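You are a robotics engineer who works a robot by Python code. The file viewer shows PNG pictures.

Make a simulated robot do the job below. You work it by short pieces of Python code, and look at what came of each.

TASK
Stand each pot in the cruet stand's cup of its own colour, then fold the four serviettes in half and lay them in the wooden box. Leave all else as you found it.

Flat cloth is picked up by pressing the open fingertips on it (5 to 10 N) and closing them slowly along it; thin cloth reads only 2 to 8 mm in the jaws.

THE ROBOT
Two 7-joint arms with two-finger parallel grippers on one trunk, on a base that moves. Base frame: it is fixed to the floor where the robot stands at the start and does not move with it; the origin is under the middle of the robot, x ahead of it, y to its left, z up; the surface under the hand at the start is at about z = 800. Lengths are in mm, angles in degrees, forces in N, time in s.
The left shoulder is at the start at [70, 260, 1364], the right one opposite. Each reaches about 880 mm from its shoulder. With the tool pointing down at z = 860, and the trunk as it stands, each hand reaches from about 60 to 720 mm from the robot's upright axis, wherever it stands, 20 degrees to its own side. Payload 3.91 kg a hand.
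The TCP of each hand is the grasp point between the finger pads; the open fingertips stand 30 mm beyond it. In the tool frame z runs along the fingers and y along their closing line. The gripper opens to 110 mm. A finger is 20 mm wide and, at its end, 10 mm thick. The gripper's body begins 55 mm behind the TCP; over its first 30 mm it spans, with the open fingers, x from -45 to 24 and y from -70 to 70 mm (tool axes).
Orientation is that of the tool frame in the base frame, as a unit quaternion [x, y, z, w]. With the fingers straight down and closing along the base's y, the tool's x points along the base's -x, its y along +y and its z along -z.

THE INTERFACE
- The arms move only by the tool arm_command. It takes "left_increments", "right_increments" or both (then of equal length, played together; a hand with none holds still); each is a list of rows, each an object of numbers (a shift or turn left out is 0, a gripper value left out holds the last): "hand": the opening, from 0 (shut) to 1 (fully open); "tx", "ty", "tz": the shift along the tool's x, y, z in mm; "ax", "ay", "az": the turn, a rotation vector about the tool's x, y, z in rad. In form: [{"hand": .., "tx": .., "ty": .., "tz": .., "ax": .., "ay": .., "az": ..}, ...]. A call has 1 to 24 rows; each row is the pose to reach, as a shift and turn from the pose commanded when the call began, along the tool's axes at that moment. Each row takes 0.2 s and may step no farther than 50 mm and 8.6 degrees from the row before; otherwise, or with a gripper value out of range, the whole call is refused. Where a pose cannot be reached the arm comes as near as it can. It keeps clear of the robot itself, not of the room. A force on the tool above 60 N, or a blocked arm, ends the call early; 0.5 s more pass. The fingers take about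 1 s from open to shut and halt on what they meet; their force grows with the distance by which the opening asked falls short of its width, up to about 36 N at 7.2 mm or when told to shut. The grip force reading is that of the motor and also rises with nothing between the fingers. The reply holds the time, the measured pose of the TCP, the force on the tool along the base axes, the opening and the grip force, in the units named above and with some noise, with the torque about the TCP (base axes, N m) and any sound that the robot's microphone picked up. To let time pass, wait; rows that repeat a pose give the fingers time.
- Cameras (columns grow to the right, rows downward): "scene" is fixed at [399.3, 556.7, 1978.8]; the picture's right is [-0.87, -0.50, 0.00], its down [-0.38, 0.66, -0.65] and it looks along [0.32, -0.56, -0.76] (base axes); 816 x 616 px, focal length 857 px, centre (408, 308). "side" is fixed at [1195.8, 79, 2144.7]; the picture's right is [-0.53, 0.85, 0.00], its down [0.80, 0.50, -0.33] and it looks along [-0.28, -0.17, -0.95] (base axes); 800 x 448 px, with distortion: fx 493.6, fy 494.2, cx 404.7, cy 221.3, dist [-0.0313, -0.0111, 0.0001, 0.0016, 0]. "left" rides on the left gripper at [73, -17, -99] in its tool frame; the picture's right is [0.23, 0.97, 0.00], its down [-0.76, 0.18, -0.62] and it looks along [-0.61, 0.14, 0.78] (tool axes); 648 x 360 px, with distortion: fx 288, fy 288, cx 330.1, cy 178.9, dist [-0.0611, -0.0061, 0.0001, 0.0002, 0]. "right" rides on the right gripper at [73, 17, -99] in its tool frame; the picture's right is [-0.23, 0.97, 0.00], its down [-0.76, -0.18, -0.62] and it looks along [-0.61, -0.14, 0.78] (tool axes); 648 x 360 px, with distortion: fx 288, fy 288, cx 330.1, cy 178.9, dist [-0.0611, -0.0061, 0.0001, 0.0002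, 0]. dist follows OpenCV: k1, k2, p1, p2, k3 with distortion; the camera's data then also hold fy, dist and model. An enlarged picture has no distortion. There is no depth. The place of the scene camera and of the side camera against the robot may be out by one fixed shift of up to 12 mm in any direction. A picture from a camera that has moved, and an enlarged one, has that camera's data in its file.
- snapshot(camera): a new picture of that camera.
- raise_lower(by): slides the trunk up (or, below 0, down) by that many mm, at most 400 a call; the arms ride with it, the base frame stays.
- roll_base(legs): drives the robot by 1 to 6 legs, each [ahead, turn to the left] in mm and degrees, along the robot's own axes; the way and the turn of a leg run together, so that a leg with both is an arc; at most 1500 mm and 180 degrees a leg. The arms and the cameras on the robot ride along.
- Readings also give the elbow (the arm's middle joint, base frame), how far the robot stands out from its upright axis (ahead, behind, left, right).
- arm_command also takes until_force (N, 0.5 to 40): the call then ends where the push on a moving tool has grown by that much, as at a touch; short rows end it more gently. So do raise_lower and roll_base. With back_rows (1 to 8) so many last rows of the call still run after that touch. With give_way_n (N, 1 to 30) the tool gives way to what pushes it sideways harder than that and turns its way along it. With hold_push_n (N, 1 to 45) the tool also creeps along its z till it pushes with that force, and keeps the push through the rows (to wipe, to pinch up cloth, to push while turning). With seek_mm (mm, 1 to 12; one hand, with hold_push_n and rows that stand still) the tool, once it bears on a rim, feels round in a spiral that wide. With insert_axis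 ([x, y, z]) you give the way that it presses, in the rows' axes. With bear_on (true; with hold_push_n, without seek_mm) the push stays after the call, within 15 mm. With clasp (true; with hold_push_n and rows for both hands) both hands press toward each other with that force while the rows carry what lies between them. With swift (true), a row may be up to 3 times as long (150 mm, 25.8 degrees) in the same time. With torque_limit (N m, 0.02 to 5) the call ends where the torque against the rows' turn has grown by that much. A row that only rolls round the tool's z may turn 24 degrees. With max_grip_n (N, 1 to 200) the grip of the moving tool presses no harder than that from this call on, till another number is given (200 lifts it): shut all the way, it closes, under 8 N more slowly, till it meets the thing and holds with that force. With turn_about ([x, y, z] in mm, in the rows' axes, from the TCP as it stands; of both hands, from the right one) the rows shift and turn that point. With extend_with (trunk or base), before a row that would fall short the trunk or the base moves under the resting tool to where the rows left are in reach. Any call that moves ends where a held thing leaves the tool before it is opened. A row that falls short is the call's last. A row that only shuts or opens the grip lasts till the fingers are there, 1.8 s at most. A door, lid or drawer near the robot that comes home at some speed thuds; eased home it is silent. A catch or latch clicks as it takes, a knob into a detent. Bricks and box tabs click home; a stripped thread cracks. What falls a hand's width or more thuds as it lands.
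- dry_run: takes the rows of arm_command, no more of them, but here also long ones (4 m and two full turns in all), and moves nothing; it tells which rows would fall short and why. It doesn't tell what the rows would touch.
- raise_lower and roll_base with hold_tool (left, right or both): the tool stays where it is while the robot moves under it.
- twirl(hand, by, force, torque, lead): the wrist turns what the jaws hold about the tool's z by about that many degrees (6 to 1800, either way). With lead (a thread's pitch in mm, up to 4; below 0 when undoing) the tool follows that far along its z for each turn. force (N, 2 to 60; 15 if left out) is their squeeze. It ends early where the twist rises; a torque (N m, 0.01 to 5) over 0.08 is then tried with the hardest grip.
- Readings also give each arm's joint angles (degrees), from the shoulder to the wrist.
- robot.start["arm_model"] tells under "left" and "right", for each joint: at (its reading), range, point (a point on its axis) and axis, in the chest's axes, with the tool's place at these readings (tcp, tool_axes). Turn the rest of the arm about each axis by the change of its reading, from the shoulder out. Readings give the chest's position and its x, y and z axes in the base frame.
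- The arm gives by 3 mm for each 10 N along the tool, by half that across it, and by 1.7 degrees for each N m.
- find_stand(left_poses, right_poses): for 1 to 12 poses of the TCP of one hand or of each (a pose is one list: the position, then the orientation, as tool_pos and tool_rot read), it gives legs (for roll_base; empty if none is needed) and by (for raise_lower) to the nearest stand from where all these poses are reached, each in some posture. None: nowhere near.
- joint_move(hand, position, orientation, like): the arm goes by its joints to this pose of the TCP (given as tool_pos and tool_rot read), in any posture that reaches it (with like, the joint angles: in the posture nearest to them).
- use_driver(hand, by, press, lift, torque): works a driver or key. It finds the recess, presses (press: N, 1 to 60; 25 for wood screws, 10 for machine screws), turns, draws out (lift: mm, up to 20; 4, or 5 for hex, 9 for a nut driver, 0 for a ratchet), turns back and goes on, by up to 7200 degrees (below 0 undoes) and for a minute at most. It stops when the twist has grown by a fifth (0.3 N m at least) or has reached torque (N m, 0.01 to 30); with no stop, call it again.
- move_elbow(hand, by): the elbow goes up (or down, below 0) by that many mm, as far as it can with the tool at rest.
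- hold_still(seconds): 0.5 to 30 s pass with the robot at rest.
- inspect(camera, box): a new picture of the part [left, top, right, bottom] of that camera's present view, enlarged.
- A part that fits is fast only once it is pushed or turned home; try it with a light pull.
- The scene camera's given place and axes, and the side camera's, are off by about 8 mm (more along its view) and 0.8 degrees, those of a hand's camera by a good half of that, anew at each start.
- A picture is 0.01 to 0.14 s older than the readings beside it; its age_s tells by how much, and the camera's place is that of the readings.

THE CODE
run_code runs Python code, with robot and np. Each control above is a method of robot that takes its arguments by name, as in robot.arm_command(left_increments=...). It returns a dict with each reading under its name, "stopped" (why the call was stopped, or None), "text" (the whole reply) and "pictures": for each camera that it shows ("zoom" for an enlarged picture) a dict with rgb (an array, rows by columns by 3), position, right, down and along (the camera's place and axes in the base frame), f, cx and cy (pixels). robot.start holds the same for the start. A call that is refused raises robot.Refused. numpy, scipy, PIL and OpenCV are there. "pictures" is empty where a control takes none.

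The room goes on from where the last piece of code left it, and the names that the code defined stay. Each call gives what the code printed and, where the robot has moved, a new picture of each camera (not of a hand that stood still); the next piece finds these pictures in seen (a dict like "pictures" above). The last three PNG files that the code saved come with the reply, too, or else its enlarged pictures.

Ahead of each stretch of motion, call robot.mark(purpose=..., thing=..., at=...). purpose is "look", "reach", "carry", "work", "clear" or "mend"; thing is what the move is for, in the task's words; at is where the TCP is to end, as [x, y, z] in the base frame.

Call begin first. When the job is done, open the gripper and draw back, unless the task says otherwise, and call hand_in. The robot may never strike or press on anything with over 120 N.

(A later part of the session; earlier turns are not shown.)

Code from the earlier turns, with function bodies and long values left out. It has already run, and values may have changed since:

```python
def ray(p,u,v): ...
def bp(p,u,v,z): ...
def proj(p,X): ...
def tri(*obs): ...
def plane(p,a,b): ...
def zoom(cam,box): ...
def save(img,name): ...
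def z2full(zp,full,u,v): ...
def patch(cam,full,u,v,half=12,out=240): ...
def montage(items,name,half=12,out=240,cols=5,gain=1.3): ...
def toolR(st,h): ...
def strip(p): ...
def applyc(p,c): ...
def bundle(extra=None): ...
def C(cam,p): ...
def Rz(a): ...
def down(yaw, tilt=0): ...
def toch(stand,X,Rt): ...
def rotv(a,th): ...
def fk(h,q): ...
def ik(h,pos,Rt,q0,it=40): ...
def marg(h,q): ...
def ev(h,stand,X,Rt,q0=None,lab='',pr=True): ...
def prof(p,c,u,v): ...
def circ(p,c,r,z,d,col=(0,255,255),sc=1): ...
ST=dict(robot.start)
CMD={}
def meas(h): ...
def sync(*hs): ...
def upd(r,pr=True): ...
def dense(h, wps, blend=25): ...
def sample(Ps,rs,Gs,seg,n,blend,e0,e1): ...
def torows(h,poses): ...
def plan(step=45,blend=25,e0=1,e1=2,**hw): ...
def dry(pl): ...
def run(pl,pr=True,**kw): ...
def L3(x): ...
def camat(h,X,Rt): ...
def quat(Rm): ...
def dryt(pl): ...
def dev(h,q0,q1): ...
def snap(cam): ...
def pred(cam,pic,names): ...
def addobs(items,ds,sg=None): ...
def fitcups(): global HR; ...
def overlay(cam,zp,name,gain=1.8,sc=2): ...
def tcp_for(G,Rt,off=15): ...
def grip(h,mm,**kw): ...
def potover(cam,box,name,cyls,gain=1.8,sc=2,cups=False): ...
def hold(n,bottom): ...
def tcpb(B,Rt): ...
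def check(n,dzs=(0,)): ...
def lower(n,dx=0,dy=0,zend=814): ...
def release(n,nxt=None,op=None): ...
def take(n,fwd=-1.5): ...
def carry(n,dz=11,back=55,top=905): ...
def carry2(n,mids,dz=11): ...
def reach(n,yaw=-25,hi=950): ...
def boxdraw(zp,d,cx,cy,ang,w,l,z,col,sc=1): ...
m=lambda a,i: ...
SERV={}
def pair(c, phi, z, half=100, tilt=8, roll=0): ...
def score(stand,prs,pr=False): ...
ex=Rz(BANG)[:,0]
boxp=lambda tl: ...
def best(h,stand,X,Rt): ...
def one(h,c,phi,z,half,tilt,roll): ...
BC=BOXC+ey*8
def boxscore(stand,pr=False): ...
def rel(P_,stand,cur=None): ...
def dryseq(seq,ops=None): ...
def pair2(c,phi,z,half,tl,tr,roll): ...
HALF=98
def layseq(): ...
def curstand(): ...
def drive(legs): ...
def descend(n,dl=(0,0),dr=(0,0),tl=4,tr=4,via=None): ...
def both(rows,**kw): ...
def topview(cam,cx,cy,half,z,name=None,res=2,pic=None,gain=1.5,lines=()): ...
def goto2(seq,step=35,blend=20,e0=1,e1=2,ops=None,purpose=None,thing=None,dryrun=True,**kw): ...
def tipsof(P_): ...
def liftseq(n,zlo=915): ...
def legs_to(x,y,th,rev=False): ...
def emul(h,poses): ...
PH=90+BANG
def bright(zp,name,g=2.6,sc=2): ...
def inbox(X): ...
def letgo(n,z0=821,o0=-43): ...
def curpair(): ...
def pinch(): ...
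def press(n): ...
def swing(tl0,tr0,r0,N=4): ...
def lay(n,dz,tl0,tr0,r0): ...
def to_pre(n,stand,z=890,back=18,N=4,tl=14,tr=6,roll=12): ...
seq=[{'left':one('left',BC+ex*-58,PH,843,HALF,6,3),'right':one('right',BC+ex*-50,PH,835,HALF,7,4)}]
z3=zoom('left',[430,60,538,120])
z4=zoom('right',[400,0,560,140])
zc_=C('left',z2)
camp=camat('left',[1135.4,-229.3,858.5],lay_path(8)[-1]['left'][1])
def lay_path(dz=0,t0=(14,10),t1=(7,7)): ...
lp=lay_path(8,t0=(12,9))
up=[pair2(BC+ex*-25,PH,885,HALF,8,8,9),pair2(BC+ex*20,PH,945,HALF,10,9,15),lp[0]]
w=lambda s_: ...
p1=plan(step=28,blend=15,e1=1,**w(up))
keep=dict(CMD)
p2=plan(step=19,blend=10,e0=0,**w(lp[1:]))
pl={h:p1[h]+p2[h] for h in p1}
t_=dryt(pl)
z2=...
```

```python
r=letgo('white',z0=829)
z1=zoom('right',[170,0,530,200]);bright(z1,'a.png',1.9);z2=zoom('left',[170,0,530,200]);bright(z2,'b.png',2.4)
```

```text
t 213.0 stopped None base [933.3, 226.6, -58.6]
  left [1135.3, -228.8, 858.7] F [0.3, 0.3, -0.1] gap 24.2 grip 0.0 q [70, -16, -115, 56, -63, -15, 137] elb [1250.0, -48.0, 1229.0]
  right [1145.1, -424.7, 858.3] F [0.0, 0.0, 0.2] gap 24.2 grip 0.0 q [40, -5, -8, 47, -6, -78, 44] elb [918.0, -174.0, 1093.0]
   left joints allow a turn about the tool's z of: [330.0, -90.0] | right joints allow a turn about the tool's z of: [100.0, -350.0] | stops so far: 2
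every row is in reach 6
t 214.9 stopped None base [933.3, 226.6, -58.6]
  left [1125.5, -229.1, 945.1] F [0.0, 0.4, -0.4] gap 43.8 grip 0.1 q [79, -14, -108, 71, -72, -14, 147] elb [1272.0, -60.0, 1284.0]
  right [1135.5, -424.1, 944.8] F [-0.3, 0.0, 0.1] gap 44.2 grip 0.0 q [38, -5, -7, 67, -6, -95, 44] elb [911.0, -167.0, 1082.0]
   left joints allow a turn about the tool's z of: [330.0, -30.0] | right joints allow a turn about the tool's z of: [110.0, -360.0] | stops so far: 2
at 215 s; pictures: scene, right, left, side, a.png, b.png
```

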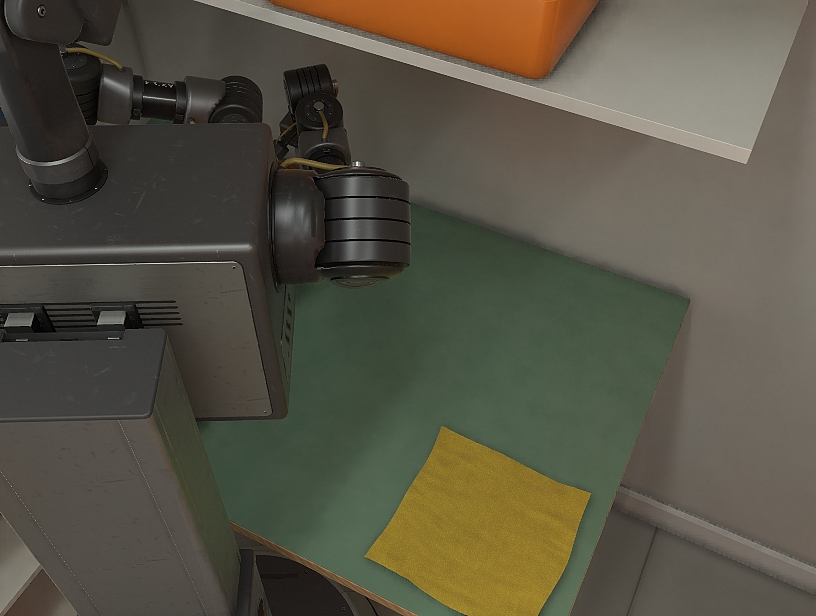

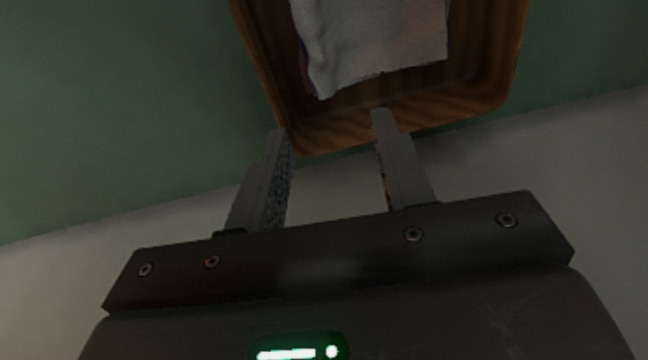

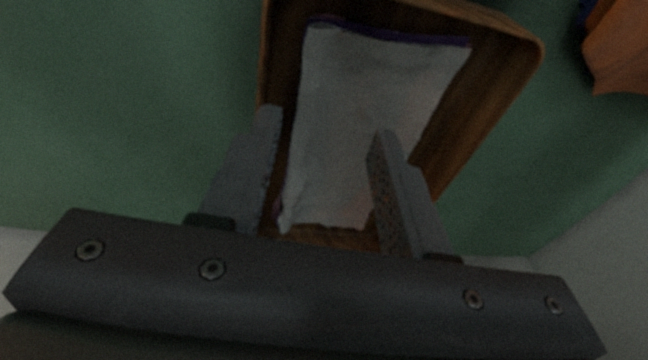

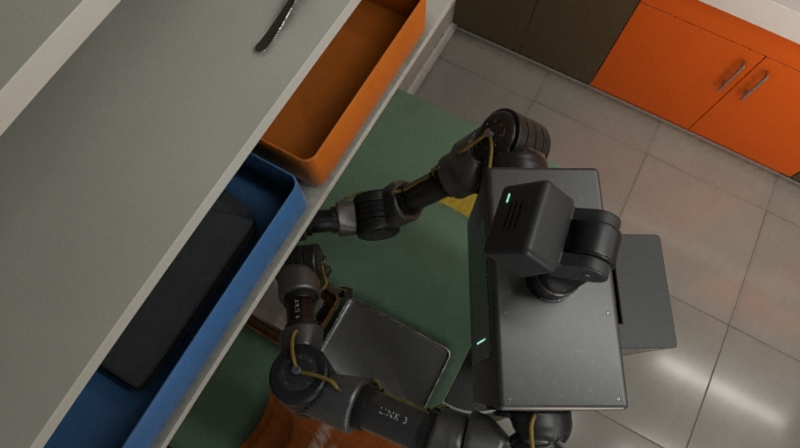

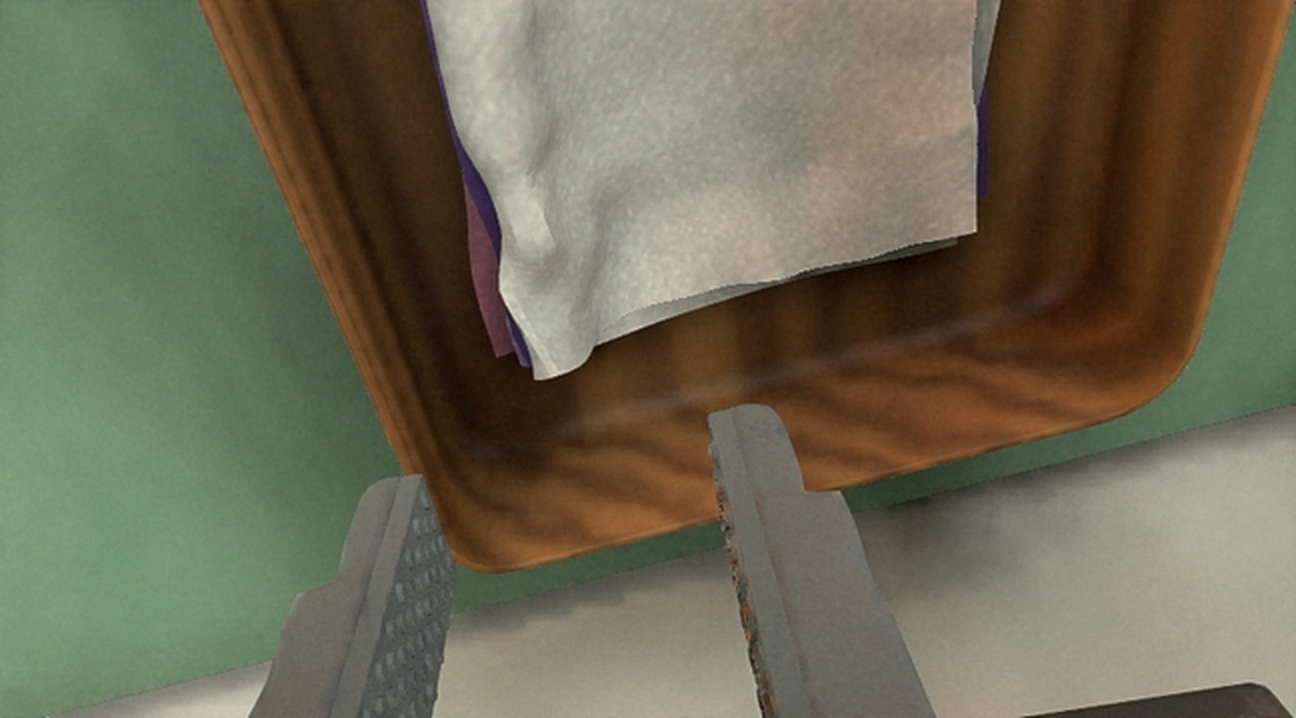

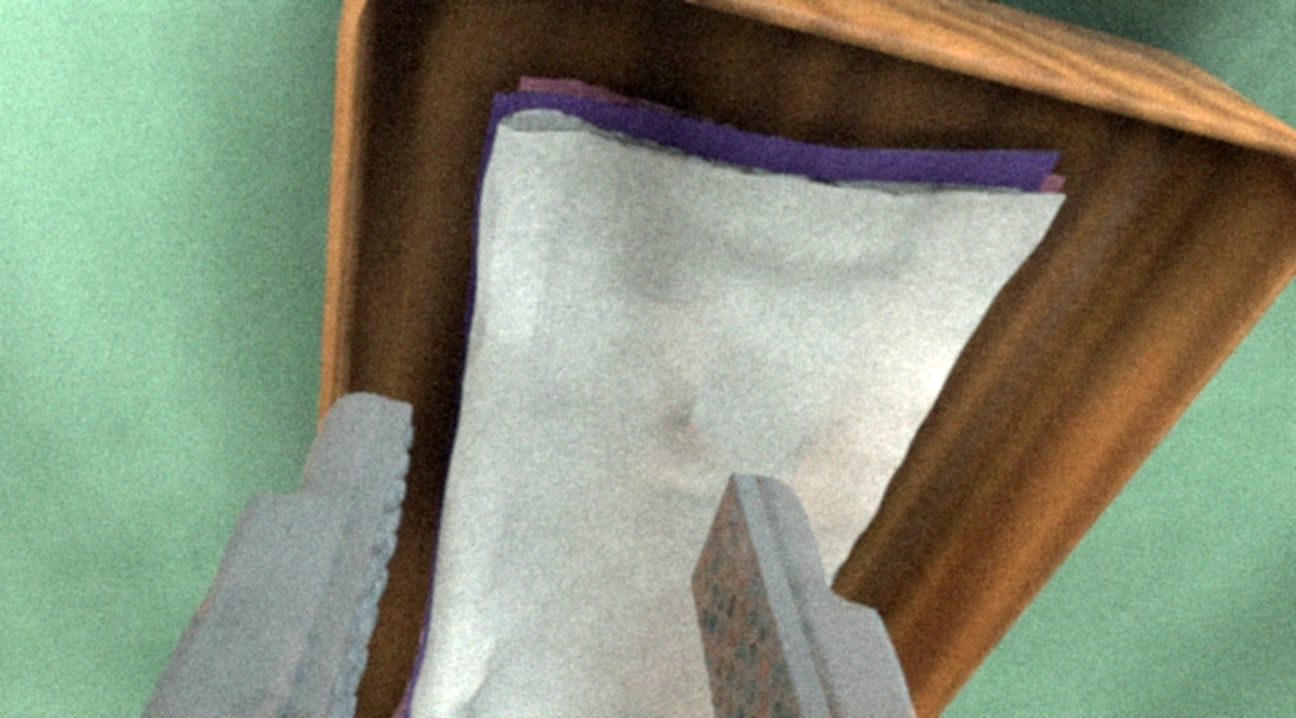

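```python
z1c=C('right',z1);z5=zoom('left',[240,180,400,260]);bright(z5,'a.png',2.4)
Lq=C('left',snap('left'));X,e=tri((z1c,535/2,379/2),(Lq,282,233));print('far fold corner',inbox(X),e)
cs=curstand();d_=320;SY=(cs[0]-d_*np.cos(np.radians(cs[2])),cs[1]-d_*np.sin(np.radians(cs[2])),-100,cs[3]);print(SY)
robot.mark(purpose='reach',thing='yellow serviette',at=L3(SERV['yellow'][0]+[-98,0,34]))
drive([[-d_,0],[0,-100-cs[2]]]);print(curstand())
```

```text
far fold corner [ -56.9 -115.7  833.2] [1.9 1.9]
(np.float64(765.5861649636315), np.float64(499.5418993993169), -100, 1360.5)
t 219.0 stopped None base [766.7, 493.8, -98.4]
  left [623.0, 22.2, 944.6] F [0.4, -0.1, -0.1] gap 43.8 grip 0.1 q [79, -14, -108, 71, -73, -15, 147] elb [843.0, 57.0, 1284.0]
  right [505.8, -134.0, 944.6] F [-0.1, 0.2, 0.0] gap 44.2 grip 0.1 q [38, -5, -7, 67, -6, -94, 44] elb [498.0, 208.0, 1080.0]
   stops so far: 2
(767.8, 494.6, -98.58062841700779, 1360.5)
at 219 s; pictures: scene, right, left, side, a.png
```

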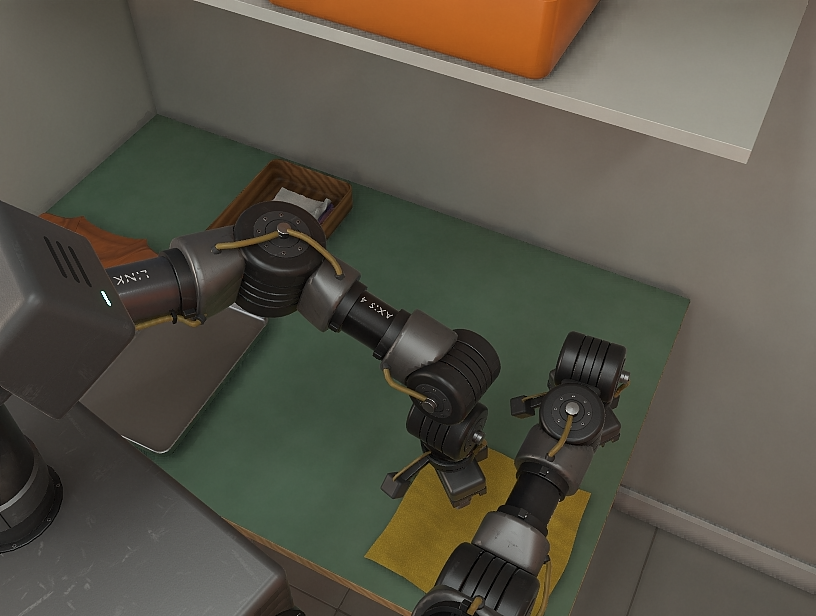

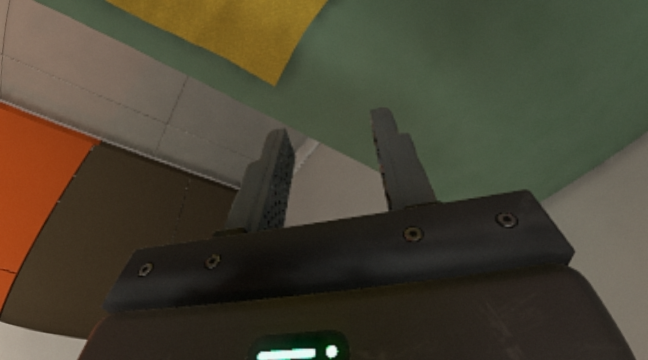

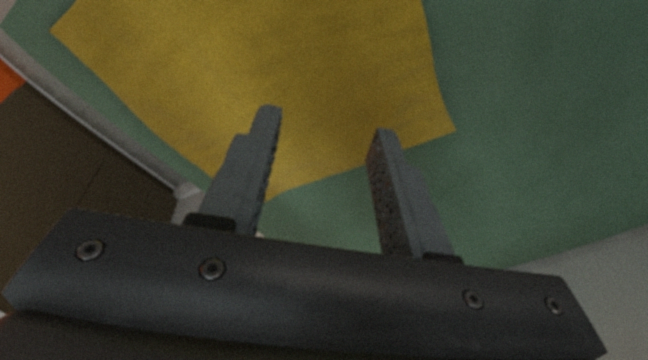

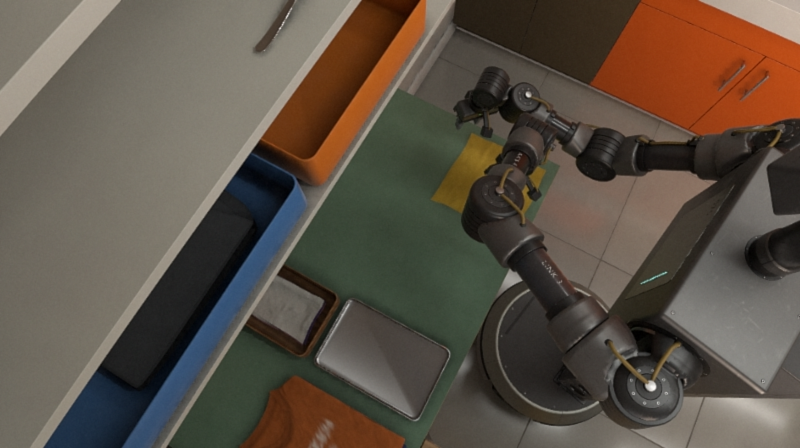

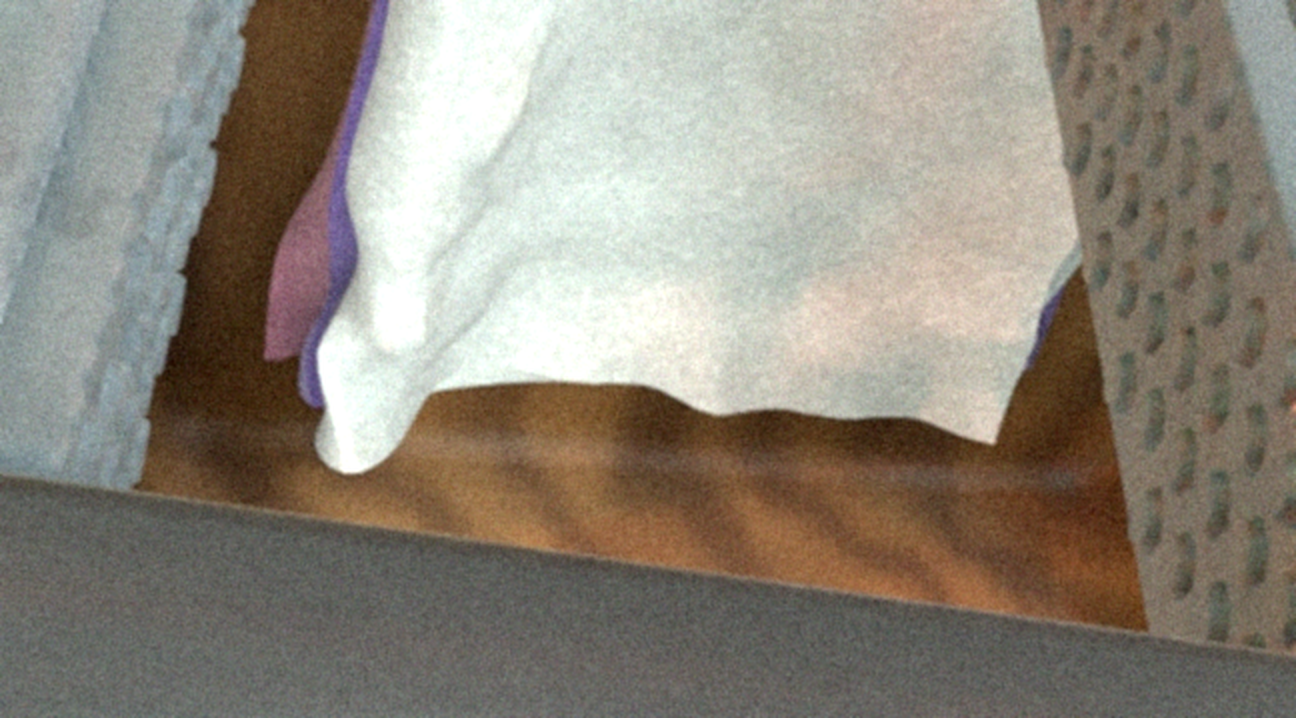

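```python
L3_=snap('left');items=pred('left',L3_,['yel4','yel3'])+pred('right',snap('right'),['yel1']);montage(items,'m1.png',gain=1.6,cols=3)
c,a=SERV['yellow'];c0,a0=curpair()
via=[pair2(c0+(c-c0)*s_,a0+(a-a0)*s_,z_,HALF,8-3*s_,9-4*s_,rl) for s_,z_,rl in((0.3,905,9),(0.6,888,9),(0.88,862,6))]
print([(e.round(),q.round()) for e,q in emul('left',[P_['left'] for P_ in via+[pair2(c,a,802,HALF,4,4,0)]])])
if descend('yellow',dl=(0,-2),dr=(0,-1),via=via) and press('yellow'): pinch()
```

```text
[(array([ 862.,   47., 1286.]), array([  80.,  -11., -112.,   77.,  -70.,  -16.,  135.])), (array([ 886.,   38., 1285.]), array([  80.,   -7., -116.,   80.,  -63.,  -16.,  118.])), (array([ 903.,   34., 1276.]), array([  79.,   -5., -120.,   77.,  -55.,  -11.,   99.])), (array([ 885.,   53., 1234.]), array([  73.,   -8., -124.,   61.,  -50.,    0.,   83.]))]
every row is in reach
t 221.7 stopped None base [766.7, 493.8, -98.4]
  left [683.1, -4.2, 838.2] F [0.2, 0.1, 0.0] gap 43.8 grip 0.1 q [74, -8, -123, 62, -51, 0, 83] elb [887.0, 51.0, 1238.0]
  right [487.2, -6.9, 838.3] F [-0.1, -0.1, 0.1] gap 44.2 grip 0.0 q [21, 0, -17, 77, 17, -98, 79] elb [483.0, 301.0, 1018.0]
   left joints allow a turn about the tool's z of: [270.0, -170.0] | right joints allow a turn about the tool's z of: [150.0, -330.0] | stops so far: 2
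t 222.9 stopped None base [766.7, 493.8, -98.4]
  left [682.7, -4.2, 832.0] F [0.4, 0.4, 7.2] gap 43.8 grip 0.3 q [73, -8, -124, 60, -51, 0, 82] elb [884.0, 54.0, 1233.0]
  right [486.9, -7.0, 831.8] F [-0.1, -1.0, 7.1] gap 44.2 grip 0.1 q [21, 0, -16, 76, 17, -97, 79] elb [485.0, 301.0, 1018.0]
   left joints allow a turn about the tool's z of: [270.0, -170.0] | right joints allow a turn about the tool's z of: [150.0, -340.0] | stops so far: 2
t 230.1 stopped None base [766.7, 493.8, -98.4]
  left [682.4, -4.5, 832.0] F [-0.4, -1.0, 8.5] gap 5.0 grip 4.8 q [72, -8, -124, 60, -51, 0, 82] elb [884.0, 54.0, 1232.0]
  right [487.2, -6.8, 831.8] F [1.0, 1.9, 6.7] gap 8.6 grip 26.5 q [21, 0, -16, 76, 17, -97, 79] elb [485.0, 301.0, 1018.0]
   left joints allow a turn about the tool's z of: [270.0, -170.0] | right joints allow a turn about the tool's z of: [150.0, -340.0] | stops so far: 2
at 230 s; pictures: scene, right, left, side, m1.png
```

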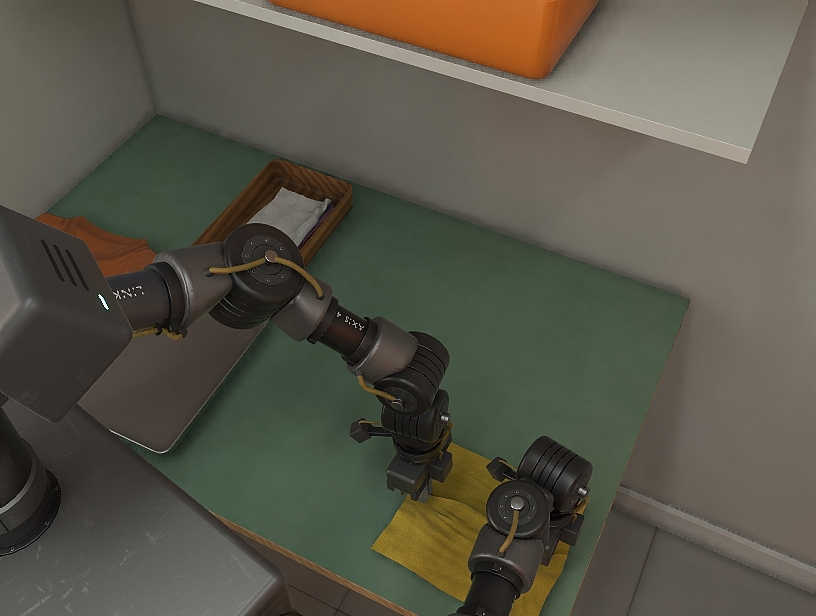

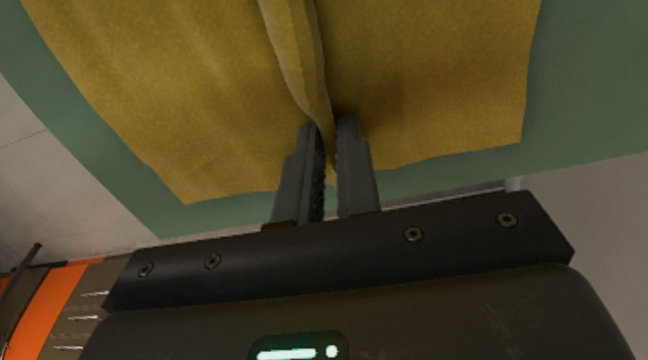

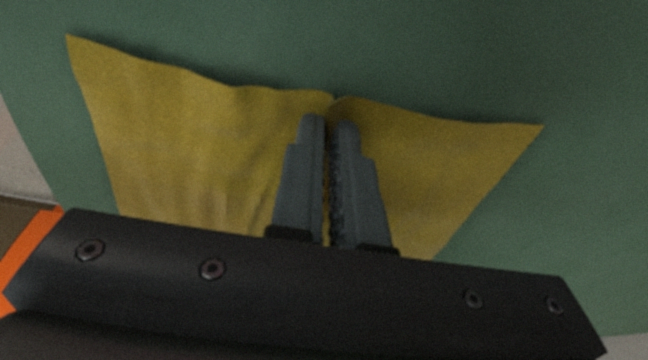

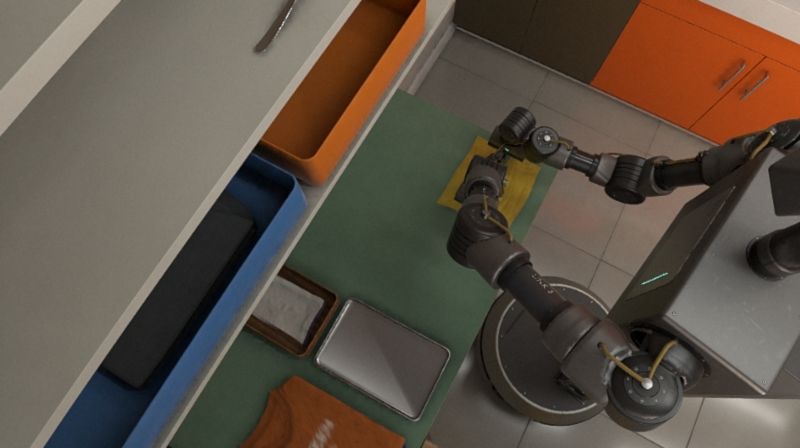

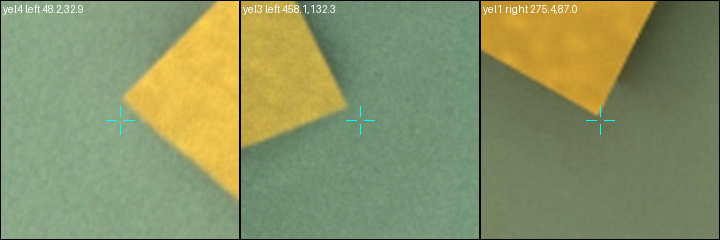

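```python
c,a=SERV['yellow'];c=c+[0,-1.5,0];SERV['yellow']=(c,a)
r=goto2([pair2(c,a,850,HALF,5,5,6)],step=18,purpose='work',thing='yellow serviette')
```

```text
every row is in reach 5
t 231.6 stopped None base [766.7, 493.8, -98.4]
  left [684.6, -0.1, 876.5] F [-0.3, 0.2, -0.1] gap 2.2 grip 36.0 q [78, -4, -120, 75, -54, -11, 90] elb [907.0, 36.0, 1264.0]
  right [487.6, -3.9, 876.3] F [0.5, -0.3, 0.0] gap 8.6 grip 26.7 q [19, 3, -21, 88, 19, -101, 81] elb [467.0, 318.0, 1011.0]
   left joints allow a turn about the tool's z of: [280.0, -110.0] | right joints allow a turn about the tool's z of: [130.0, -120.0] | stops so far: 2
at 232 s; pictures: scene, right, left, side
```

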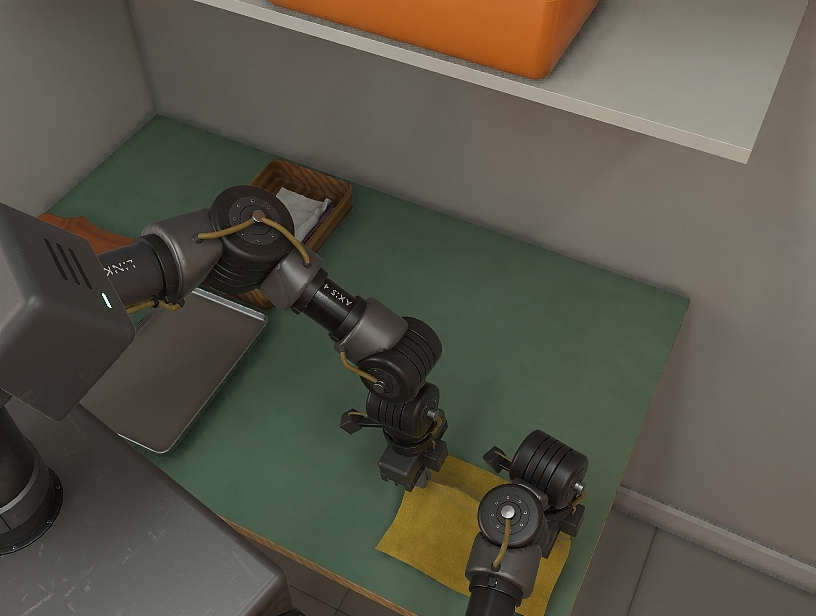

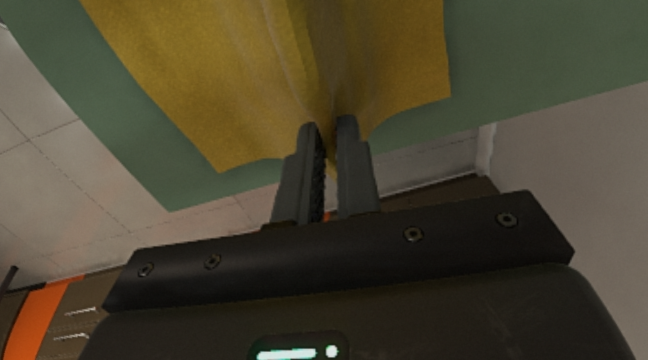

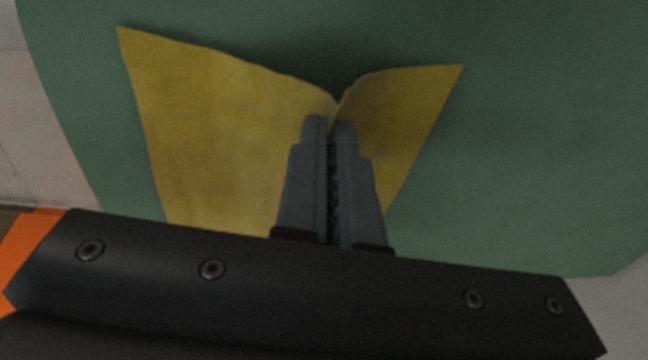

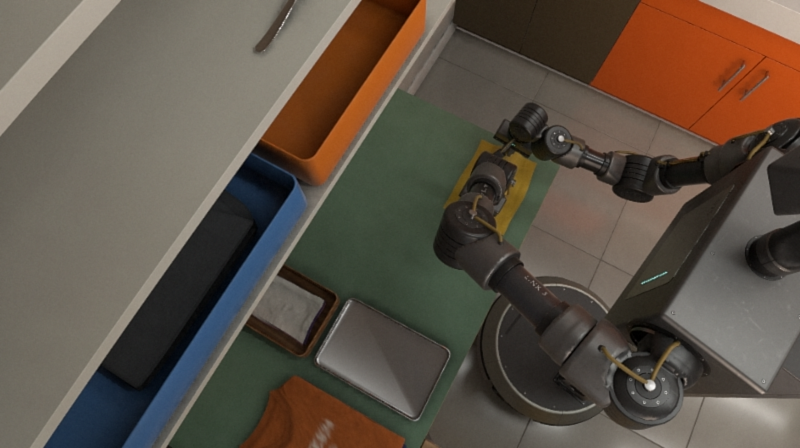

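```python
SB=(932,228,-58.3,1361)
def liftseq(n,zlo=915):
    c,a=SERV[n];hi=rel(pair2(BC+ex*15,PH,972,HALF,14,10,18),SB);t=tipsof(hi);c1=(t['left']+t['right'])/2;v=t['left']-t['right'];a1=np.degrees(np.arctan2(v[1],v[0]))
    seq=[pair2(c,a,zlo,HALF,7,6,15)]
    for s_ in(0.25,0.5,0.75,1.0):
        seq.append(pair2(c+(c1-c)*s_,a+(a1-a)*s_,zlo+(972-zlo)*min(1,s_*1.4),HALF,7+8*s_,6+4*s_,20-2*s_))
    return seq
r=goto2(liftseq('yellow'),step=30,purpose='work',thing='yellow serviette')
cs=curstand();el=Rz(SB[2]-cs[2])@(np.array(ST['left_elbow'])-[cs[0],cs[1],0])+[SB[0],SB[1],0];print('left elbow at the box stand',el,legs_to(*SB[:3]))
```

```text
every row is in reach 14
t 235.0 stopped None base [766.7, 493.8, -98.4]
  left [671.4, -13.2, 996.1] F [0.1, -0.4, 0.0] gap 2.2 grip 35.9 q [90, -12, -116, 84, -75, -18, 158] elb [852.0, 44.0, 1348.0]
  right [550.6, -171.7, 996.7] F [0.5, 0.1, 0.4] gap 8.6 grip 25.6 q [40, -12, -1, 68, -1, -91, 38] elb [536.0, 192.0, 1102.0]
   left joints allow a turn about the tool's z of: [340.0, -10.0] | right joints allow a turn about the tool's z of: [110.0, -360.0] | stops so far: 2
left elbow at the box stand [1288.1  -61.2 1348. ] [[0, np.float64(40.275912732205654)], [np.float64(313.64669614073733), 0]]
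at 235 s; pictures: scene, right, left, side
```

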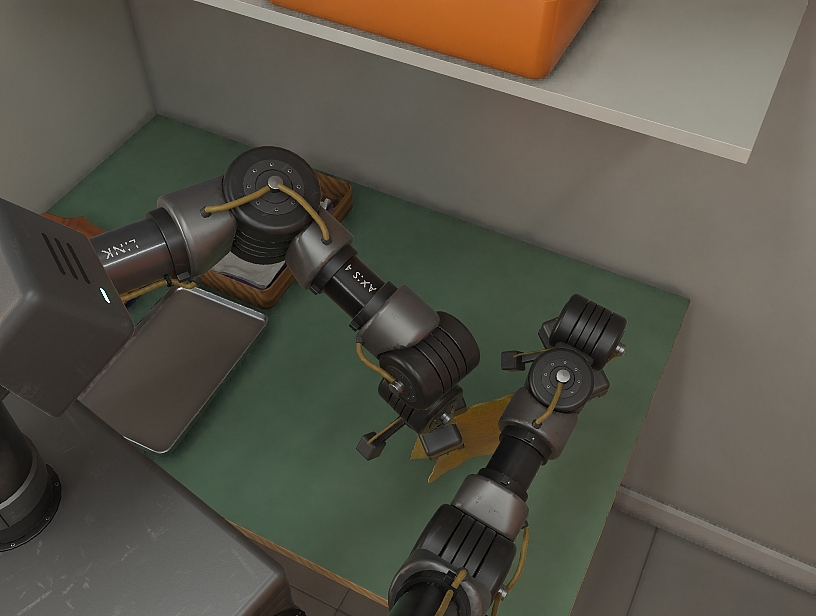

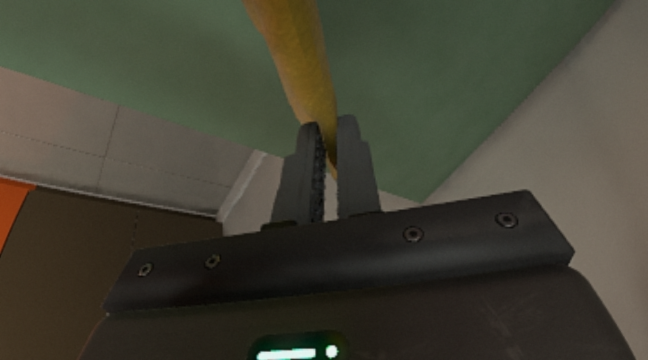

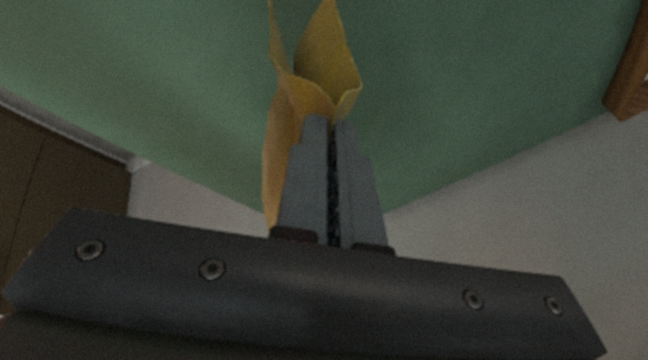

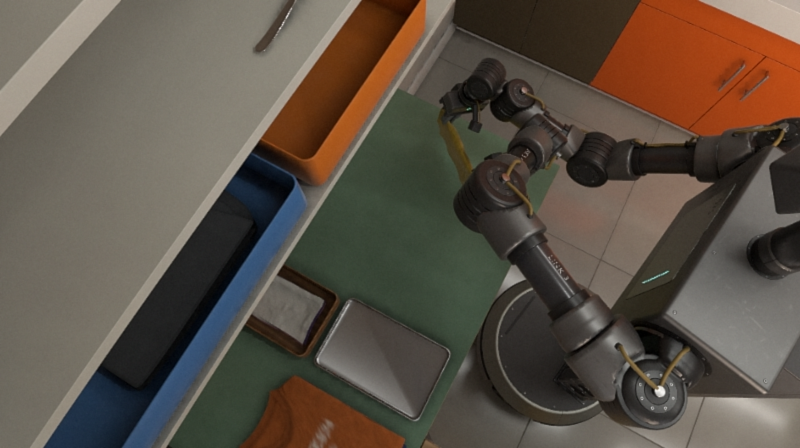

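```python
robot.mark(purpose='carry',thing='yellow serviette',at=L3(lay_path(13)[-1]['right'][0]))
drive([[0,40.6],[301,0]]);print(curstand())
lp=lay_path(13,t0=(14,10),t1=(6,6))
for h in('left','right'): print([(e.round(),int(q[3]),int(q[4])) for e,q in emul(h,[P_[h] for P_ in lp])])
print(dryseq(lp))
```

```text
t 239.6 stopped None base [927.2, 255.9, -56.8]
  left [1191.8, -188.4, 995.3] F [0.2, 0.0, -0.2] gap 2.2 grip 35.7 q [90, -13, -116, 84, -75, -18, 158] elb [1288.0, -24.0, 1348.0]
  right [1207.3, -386.8, 995.5] F [-0.1, 0.0, 0.1] gap 2.7 grip 4.9 q [40, -12, 0, 68, -1, -91, 38] elb [954.0, -124.0, 1102.0]
   stops so far: 2
(925.2, 253.7, -56.762835260297024, 1363.8)
[(array([1296.,  -24., 1351.]), 75, -71), (array([1298.,  -23., 1345.]), 69, -72), (array([1283.,  -26., 1325.]), 60, -71), (array([1278.,  -25., 1306.]), 57, -68), (array([1261.,  -24., 1283.]), 53, -65), (array([1234.,  -24., 1261.]), 48, -62), (array([1213.,  -21., 1246.]), 43, -60), (array([1210.,  -19., 1237.]), 40, -60)]
[(array([ 977., -153., 1144.]), 52, 0), (array([ 997., -165., 1181.]), 36, 0), (array([1001., -186., 1214.]), 20, -1), (array([ 999., -197., 1230.]), 10, 0), (array([ 992., -201., 1225.]), 7, 0), (array([ 972., -245., 1428.]), 2, 4), (array([ 833., -145., 1676.]), 2, 8), (array([ 843.,  -78., 1707.]), 19, 84)]
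every row is in reach
at 240 s; pictures: scene, right, left, side
```

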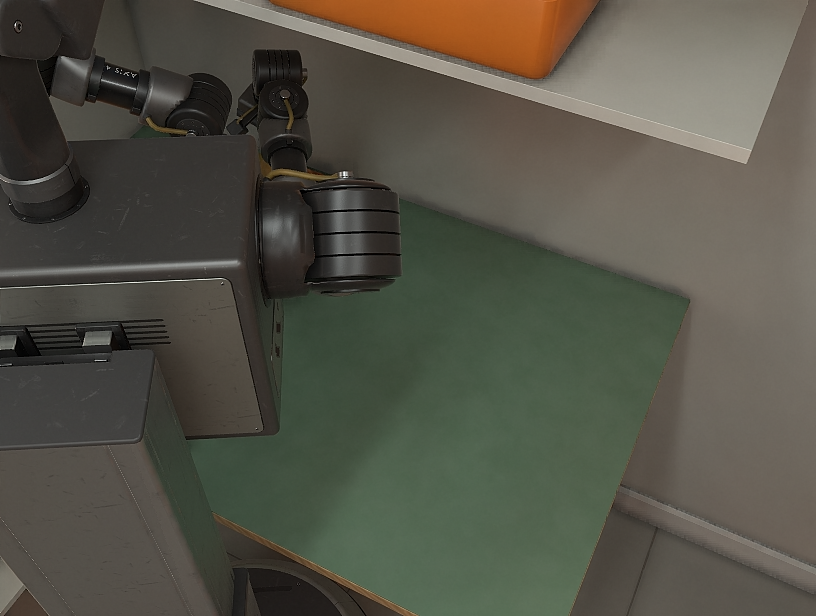

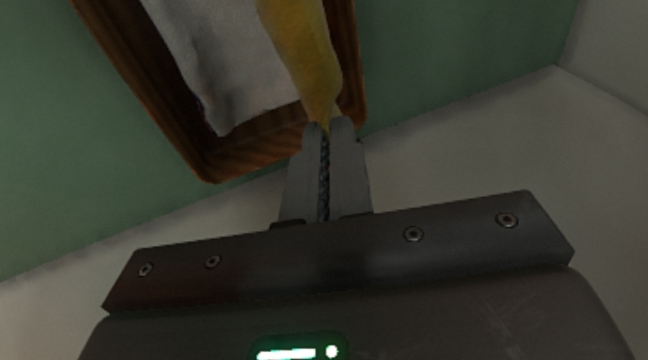

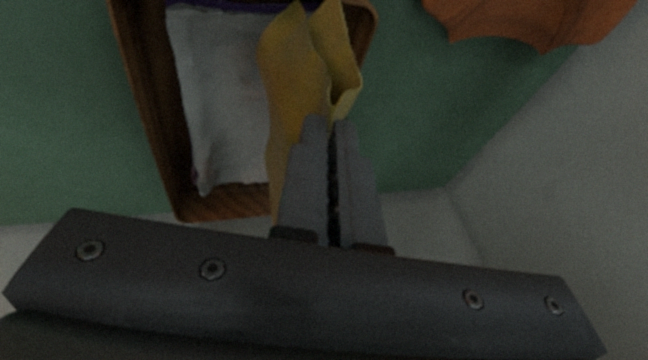

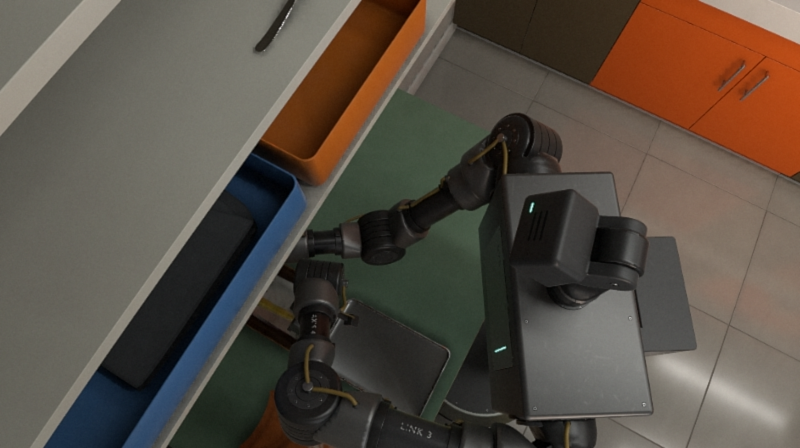

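```python
def lay_path4(dz):
    sp=((62,972,13,11,21),(102,964,9,11,25),(104,940,7,11,26),(88,914,7,11,25),(55,886,7,11,22),(10,850+dz*.7,7,10,17),(-22,828+dz,6,9,11),(-43,821+dz,6,8,6))
    return [pair2(BC+ex*o,PH,z,HALF,tl,tr,rl) for o,z,tl,tr,rl in sp]
lp=lay_path4(13)
em={h:emul(h,[P_[h] for P_ in lp]) for h in('left','right')}
for h in em: print([(e.round(),int(q[1]),int(q[3]),int(q[4])) for e,q in em[h]])
if min(q[3] for e,q in em['right'])>22:
    r=goto2(lp,step=19,blend=10,purpose='carry',thing='yellow serviette')
    z1=zoom('right',[240,0,560,178]);bright(z1,'a.png',2.0);z2=zoom('left',[280,50,600,228]);bright(z2,'b.png',2.5)
```

```text
[(array([1288.,  -26., 1351.]), -12, 73, -72), (array([1286.,  -26., 1343.]), -13, 66, -74), (array([1269.,  -29., 1321.]), -15, 60, -73), (array([1254.,  -29., 1301.]), -17, 55, -71), (array([1233.,  -28., 1279.]), -20, 50, -69), (array([1214.,  -25., 1257.]), -23, 45, -65), (array([1211.,  -20., 1241.]), -23, 40, -63), (array([1209.,  -18., 1236.]), -23, 40, -60)]
[(array([ 975., -149., 1138.]), -12, 54, 0), (array([ 992., -152., 1160.]), -14, 43, 0), (array([ 991., -154., 1160.]), -14, 38, 0), (array([ 982., -153., 1149.]), -13, 38, -1), (array([ 965., -150., 1129.]), -11, 41, -1), (array([ 945., -150., 1112.]), -8, 43, -1), (array([ 934., -157., 1110.]), -6, 42, 0), (array([ 930., -164., 1113.]), -4, 40, 1)]
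every row is in reach 18
t 246.2 stopped None base [927.2, 255.9, -56.8]
  left [1134.5, -228.8, 864.4] F [0.1, 0.0, 0.1] gap 2.2 grip 35.6 q [67, -23, -109, 37, -65, -13, 121] elb [1204.0, -12.0, 1222.0]
  right [1144.8, -423.5, 864.5] F [0.0, -0.2, 0.1] gap 2.7 grip 5.5 q [44, -5, -4, 41, 2, -74, 35] elb [929.0, -162.0, 1113.0]
   left joints allow a turn about the tool's z of: [20.0, -90.0] | right joints allow a turn about the tool's z of: [50.0, -270.0] | stops so far: 2
at 246 s; pictures: scene, right, left, side, a.png, b.png
```

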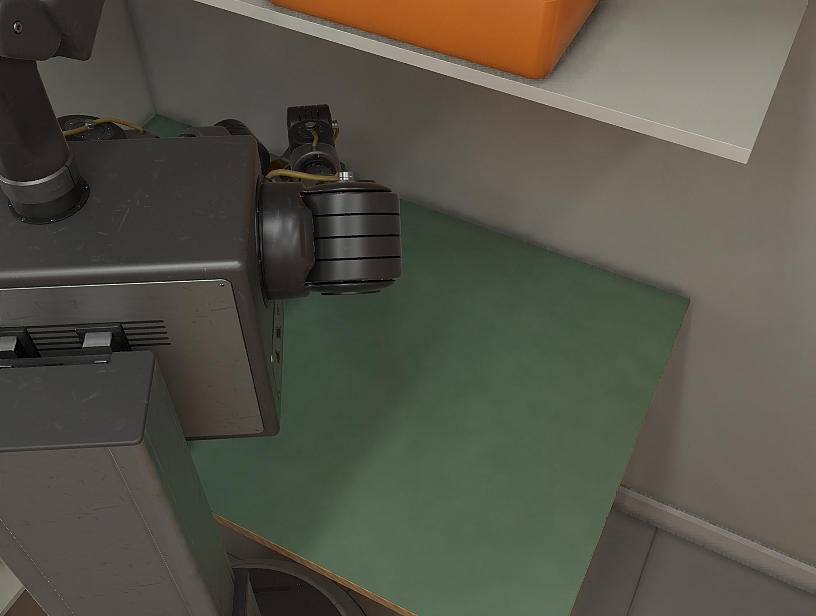

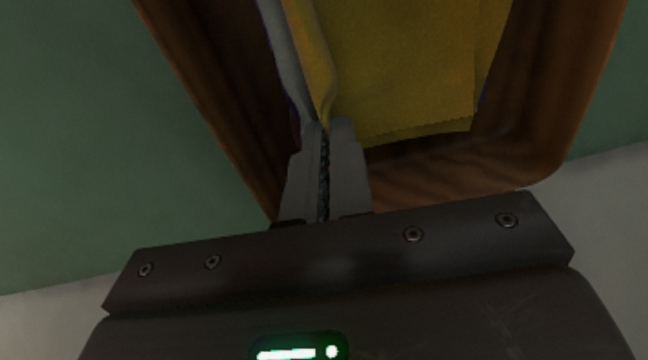

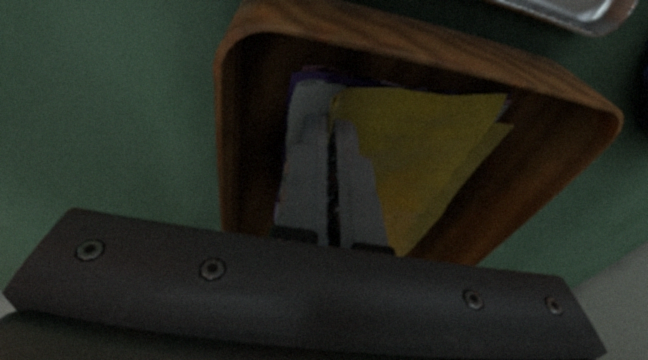

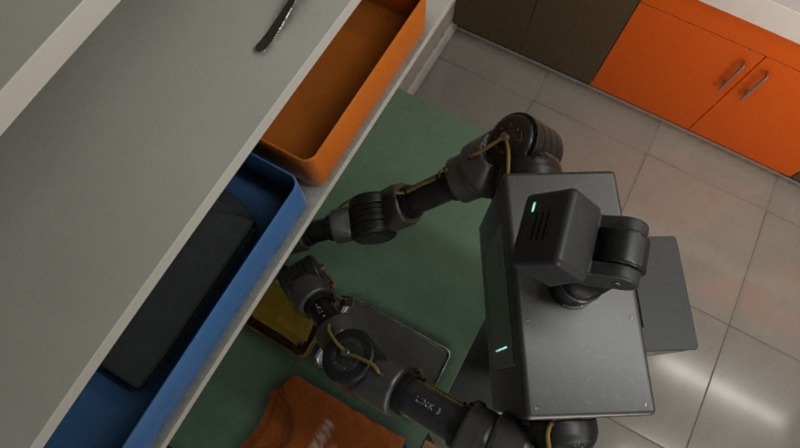

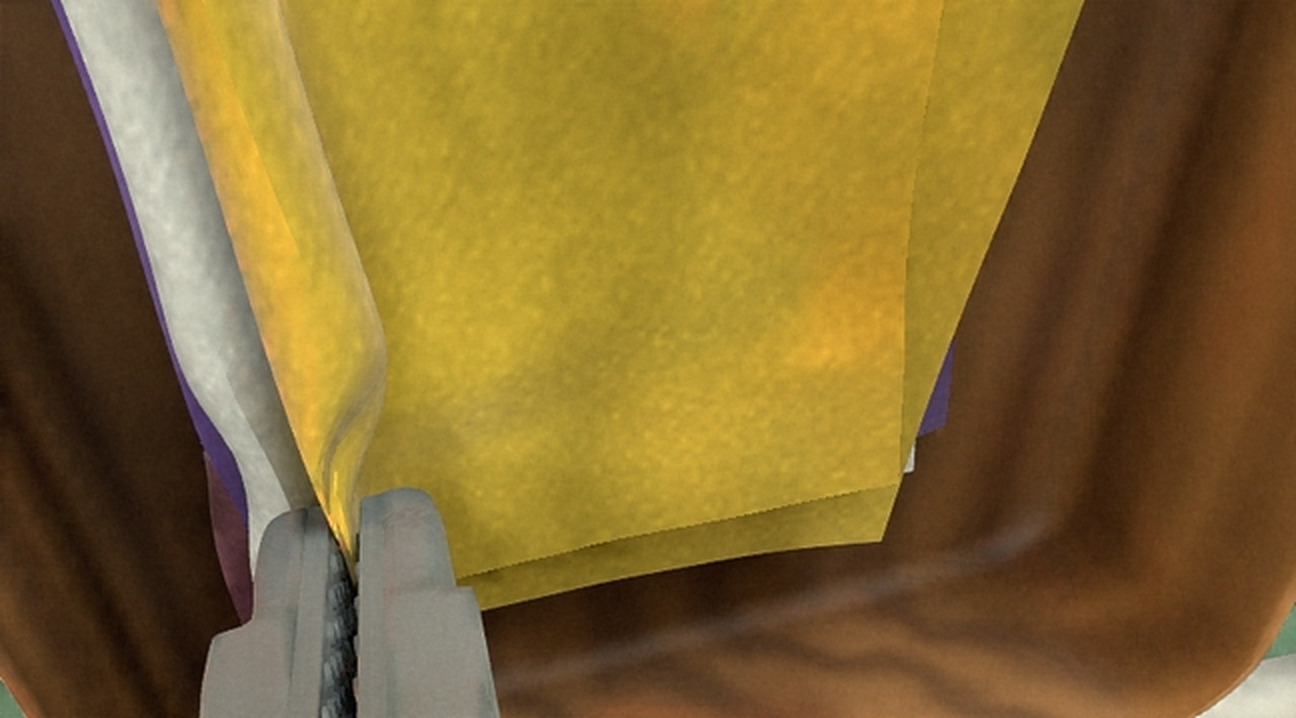

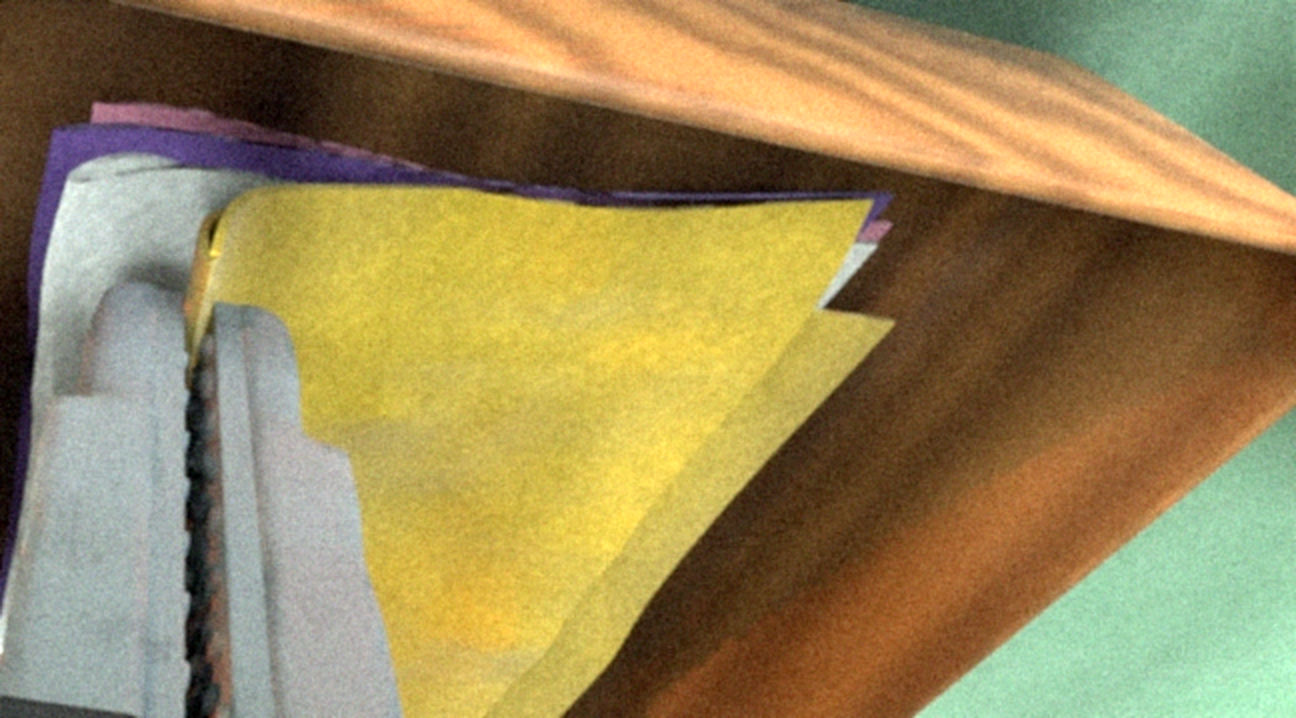

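```python
z1c=C('right',z1);z2c=C('left',z2)
for zt,zb in((821,818),(818,813)):
    print('near top',inbox(bp(z2c,872/2,200/2,zt)),'near bottom',inbox(bp(z2c,893/2,322/2,zb)),'far top',inbox(bp(z1c,898/2,484/2,zt+2)),'far bottom',inbox(bp(z1c,882/2,541/2,zb+2)))
    print(' mid top',inbox(bp(z1c,943/2,0,zt+2)),'mid bottom',inbox(bp(z1c,1082/2,0,zb)),inbox(bp(z2c,485/2,715/2,zt+2)),inbox(bp(z2c,567/2,715/2,zb)))
```

```text
near top [ 47.3 139.8 821. ] near bottom [ 68.1 120.9 818. ] far top [  43.5 -112.4  823. ] far bottom [  44.1 -126.6  820. ]
 mid top [ 39.4 -42.3 823. ] mid bottom [ 60.2 -48.8 818. ] [ 43.5  18.  823. ] [ 67.3  13.1 818. ]
near top [ 50.1 138.7 818. ] near bottom [ 73.4 118.2 813. ] far top [  45.3 -114.9  820. ] far bottom [  47.1 -131.3  815. ]
 mid top [ 41.1 -43.4 820. ] mid bottom [ 63.6 -50.6 813. ] [ 46.2  13.8 820. ] [ 72.7   6.2 813. ]
at 246 s; pictures: none, as the robot has not moved
```

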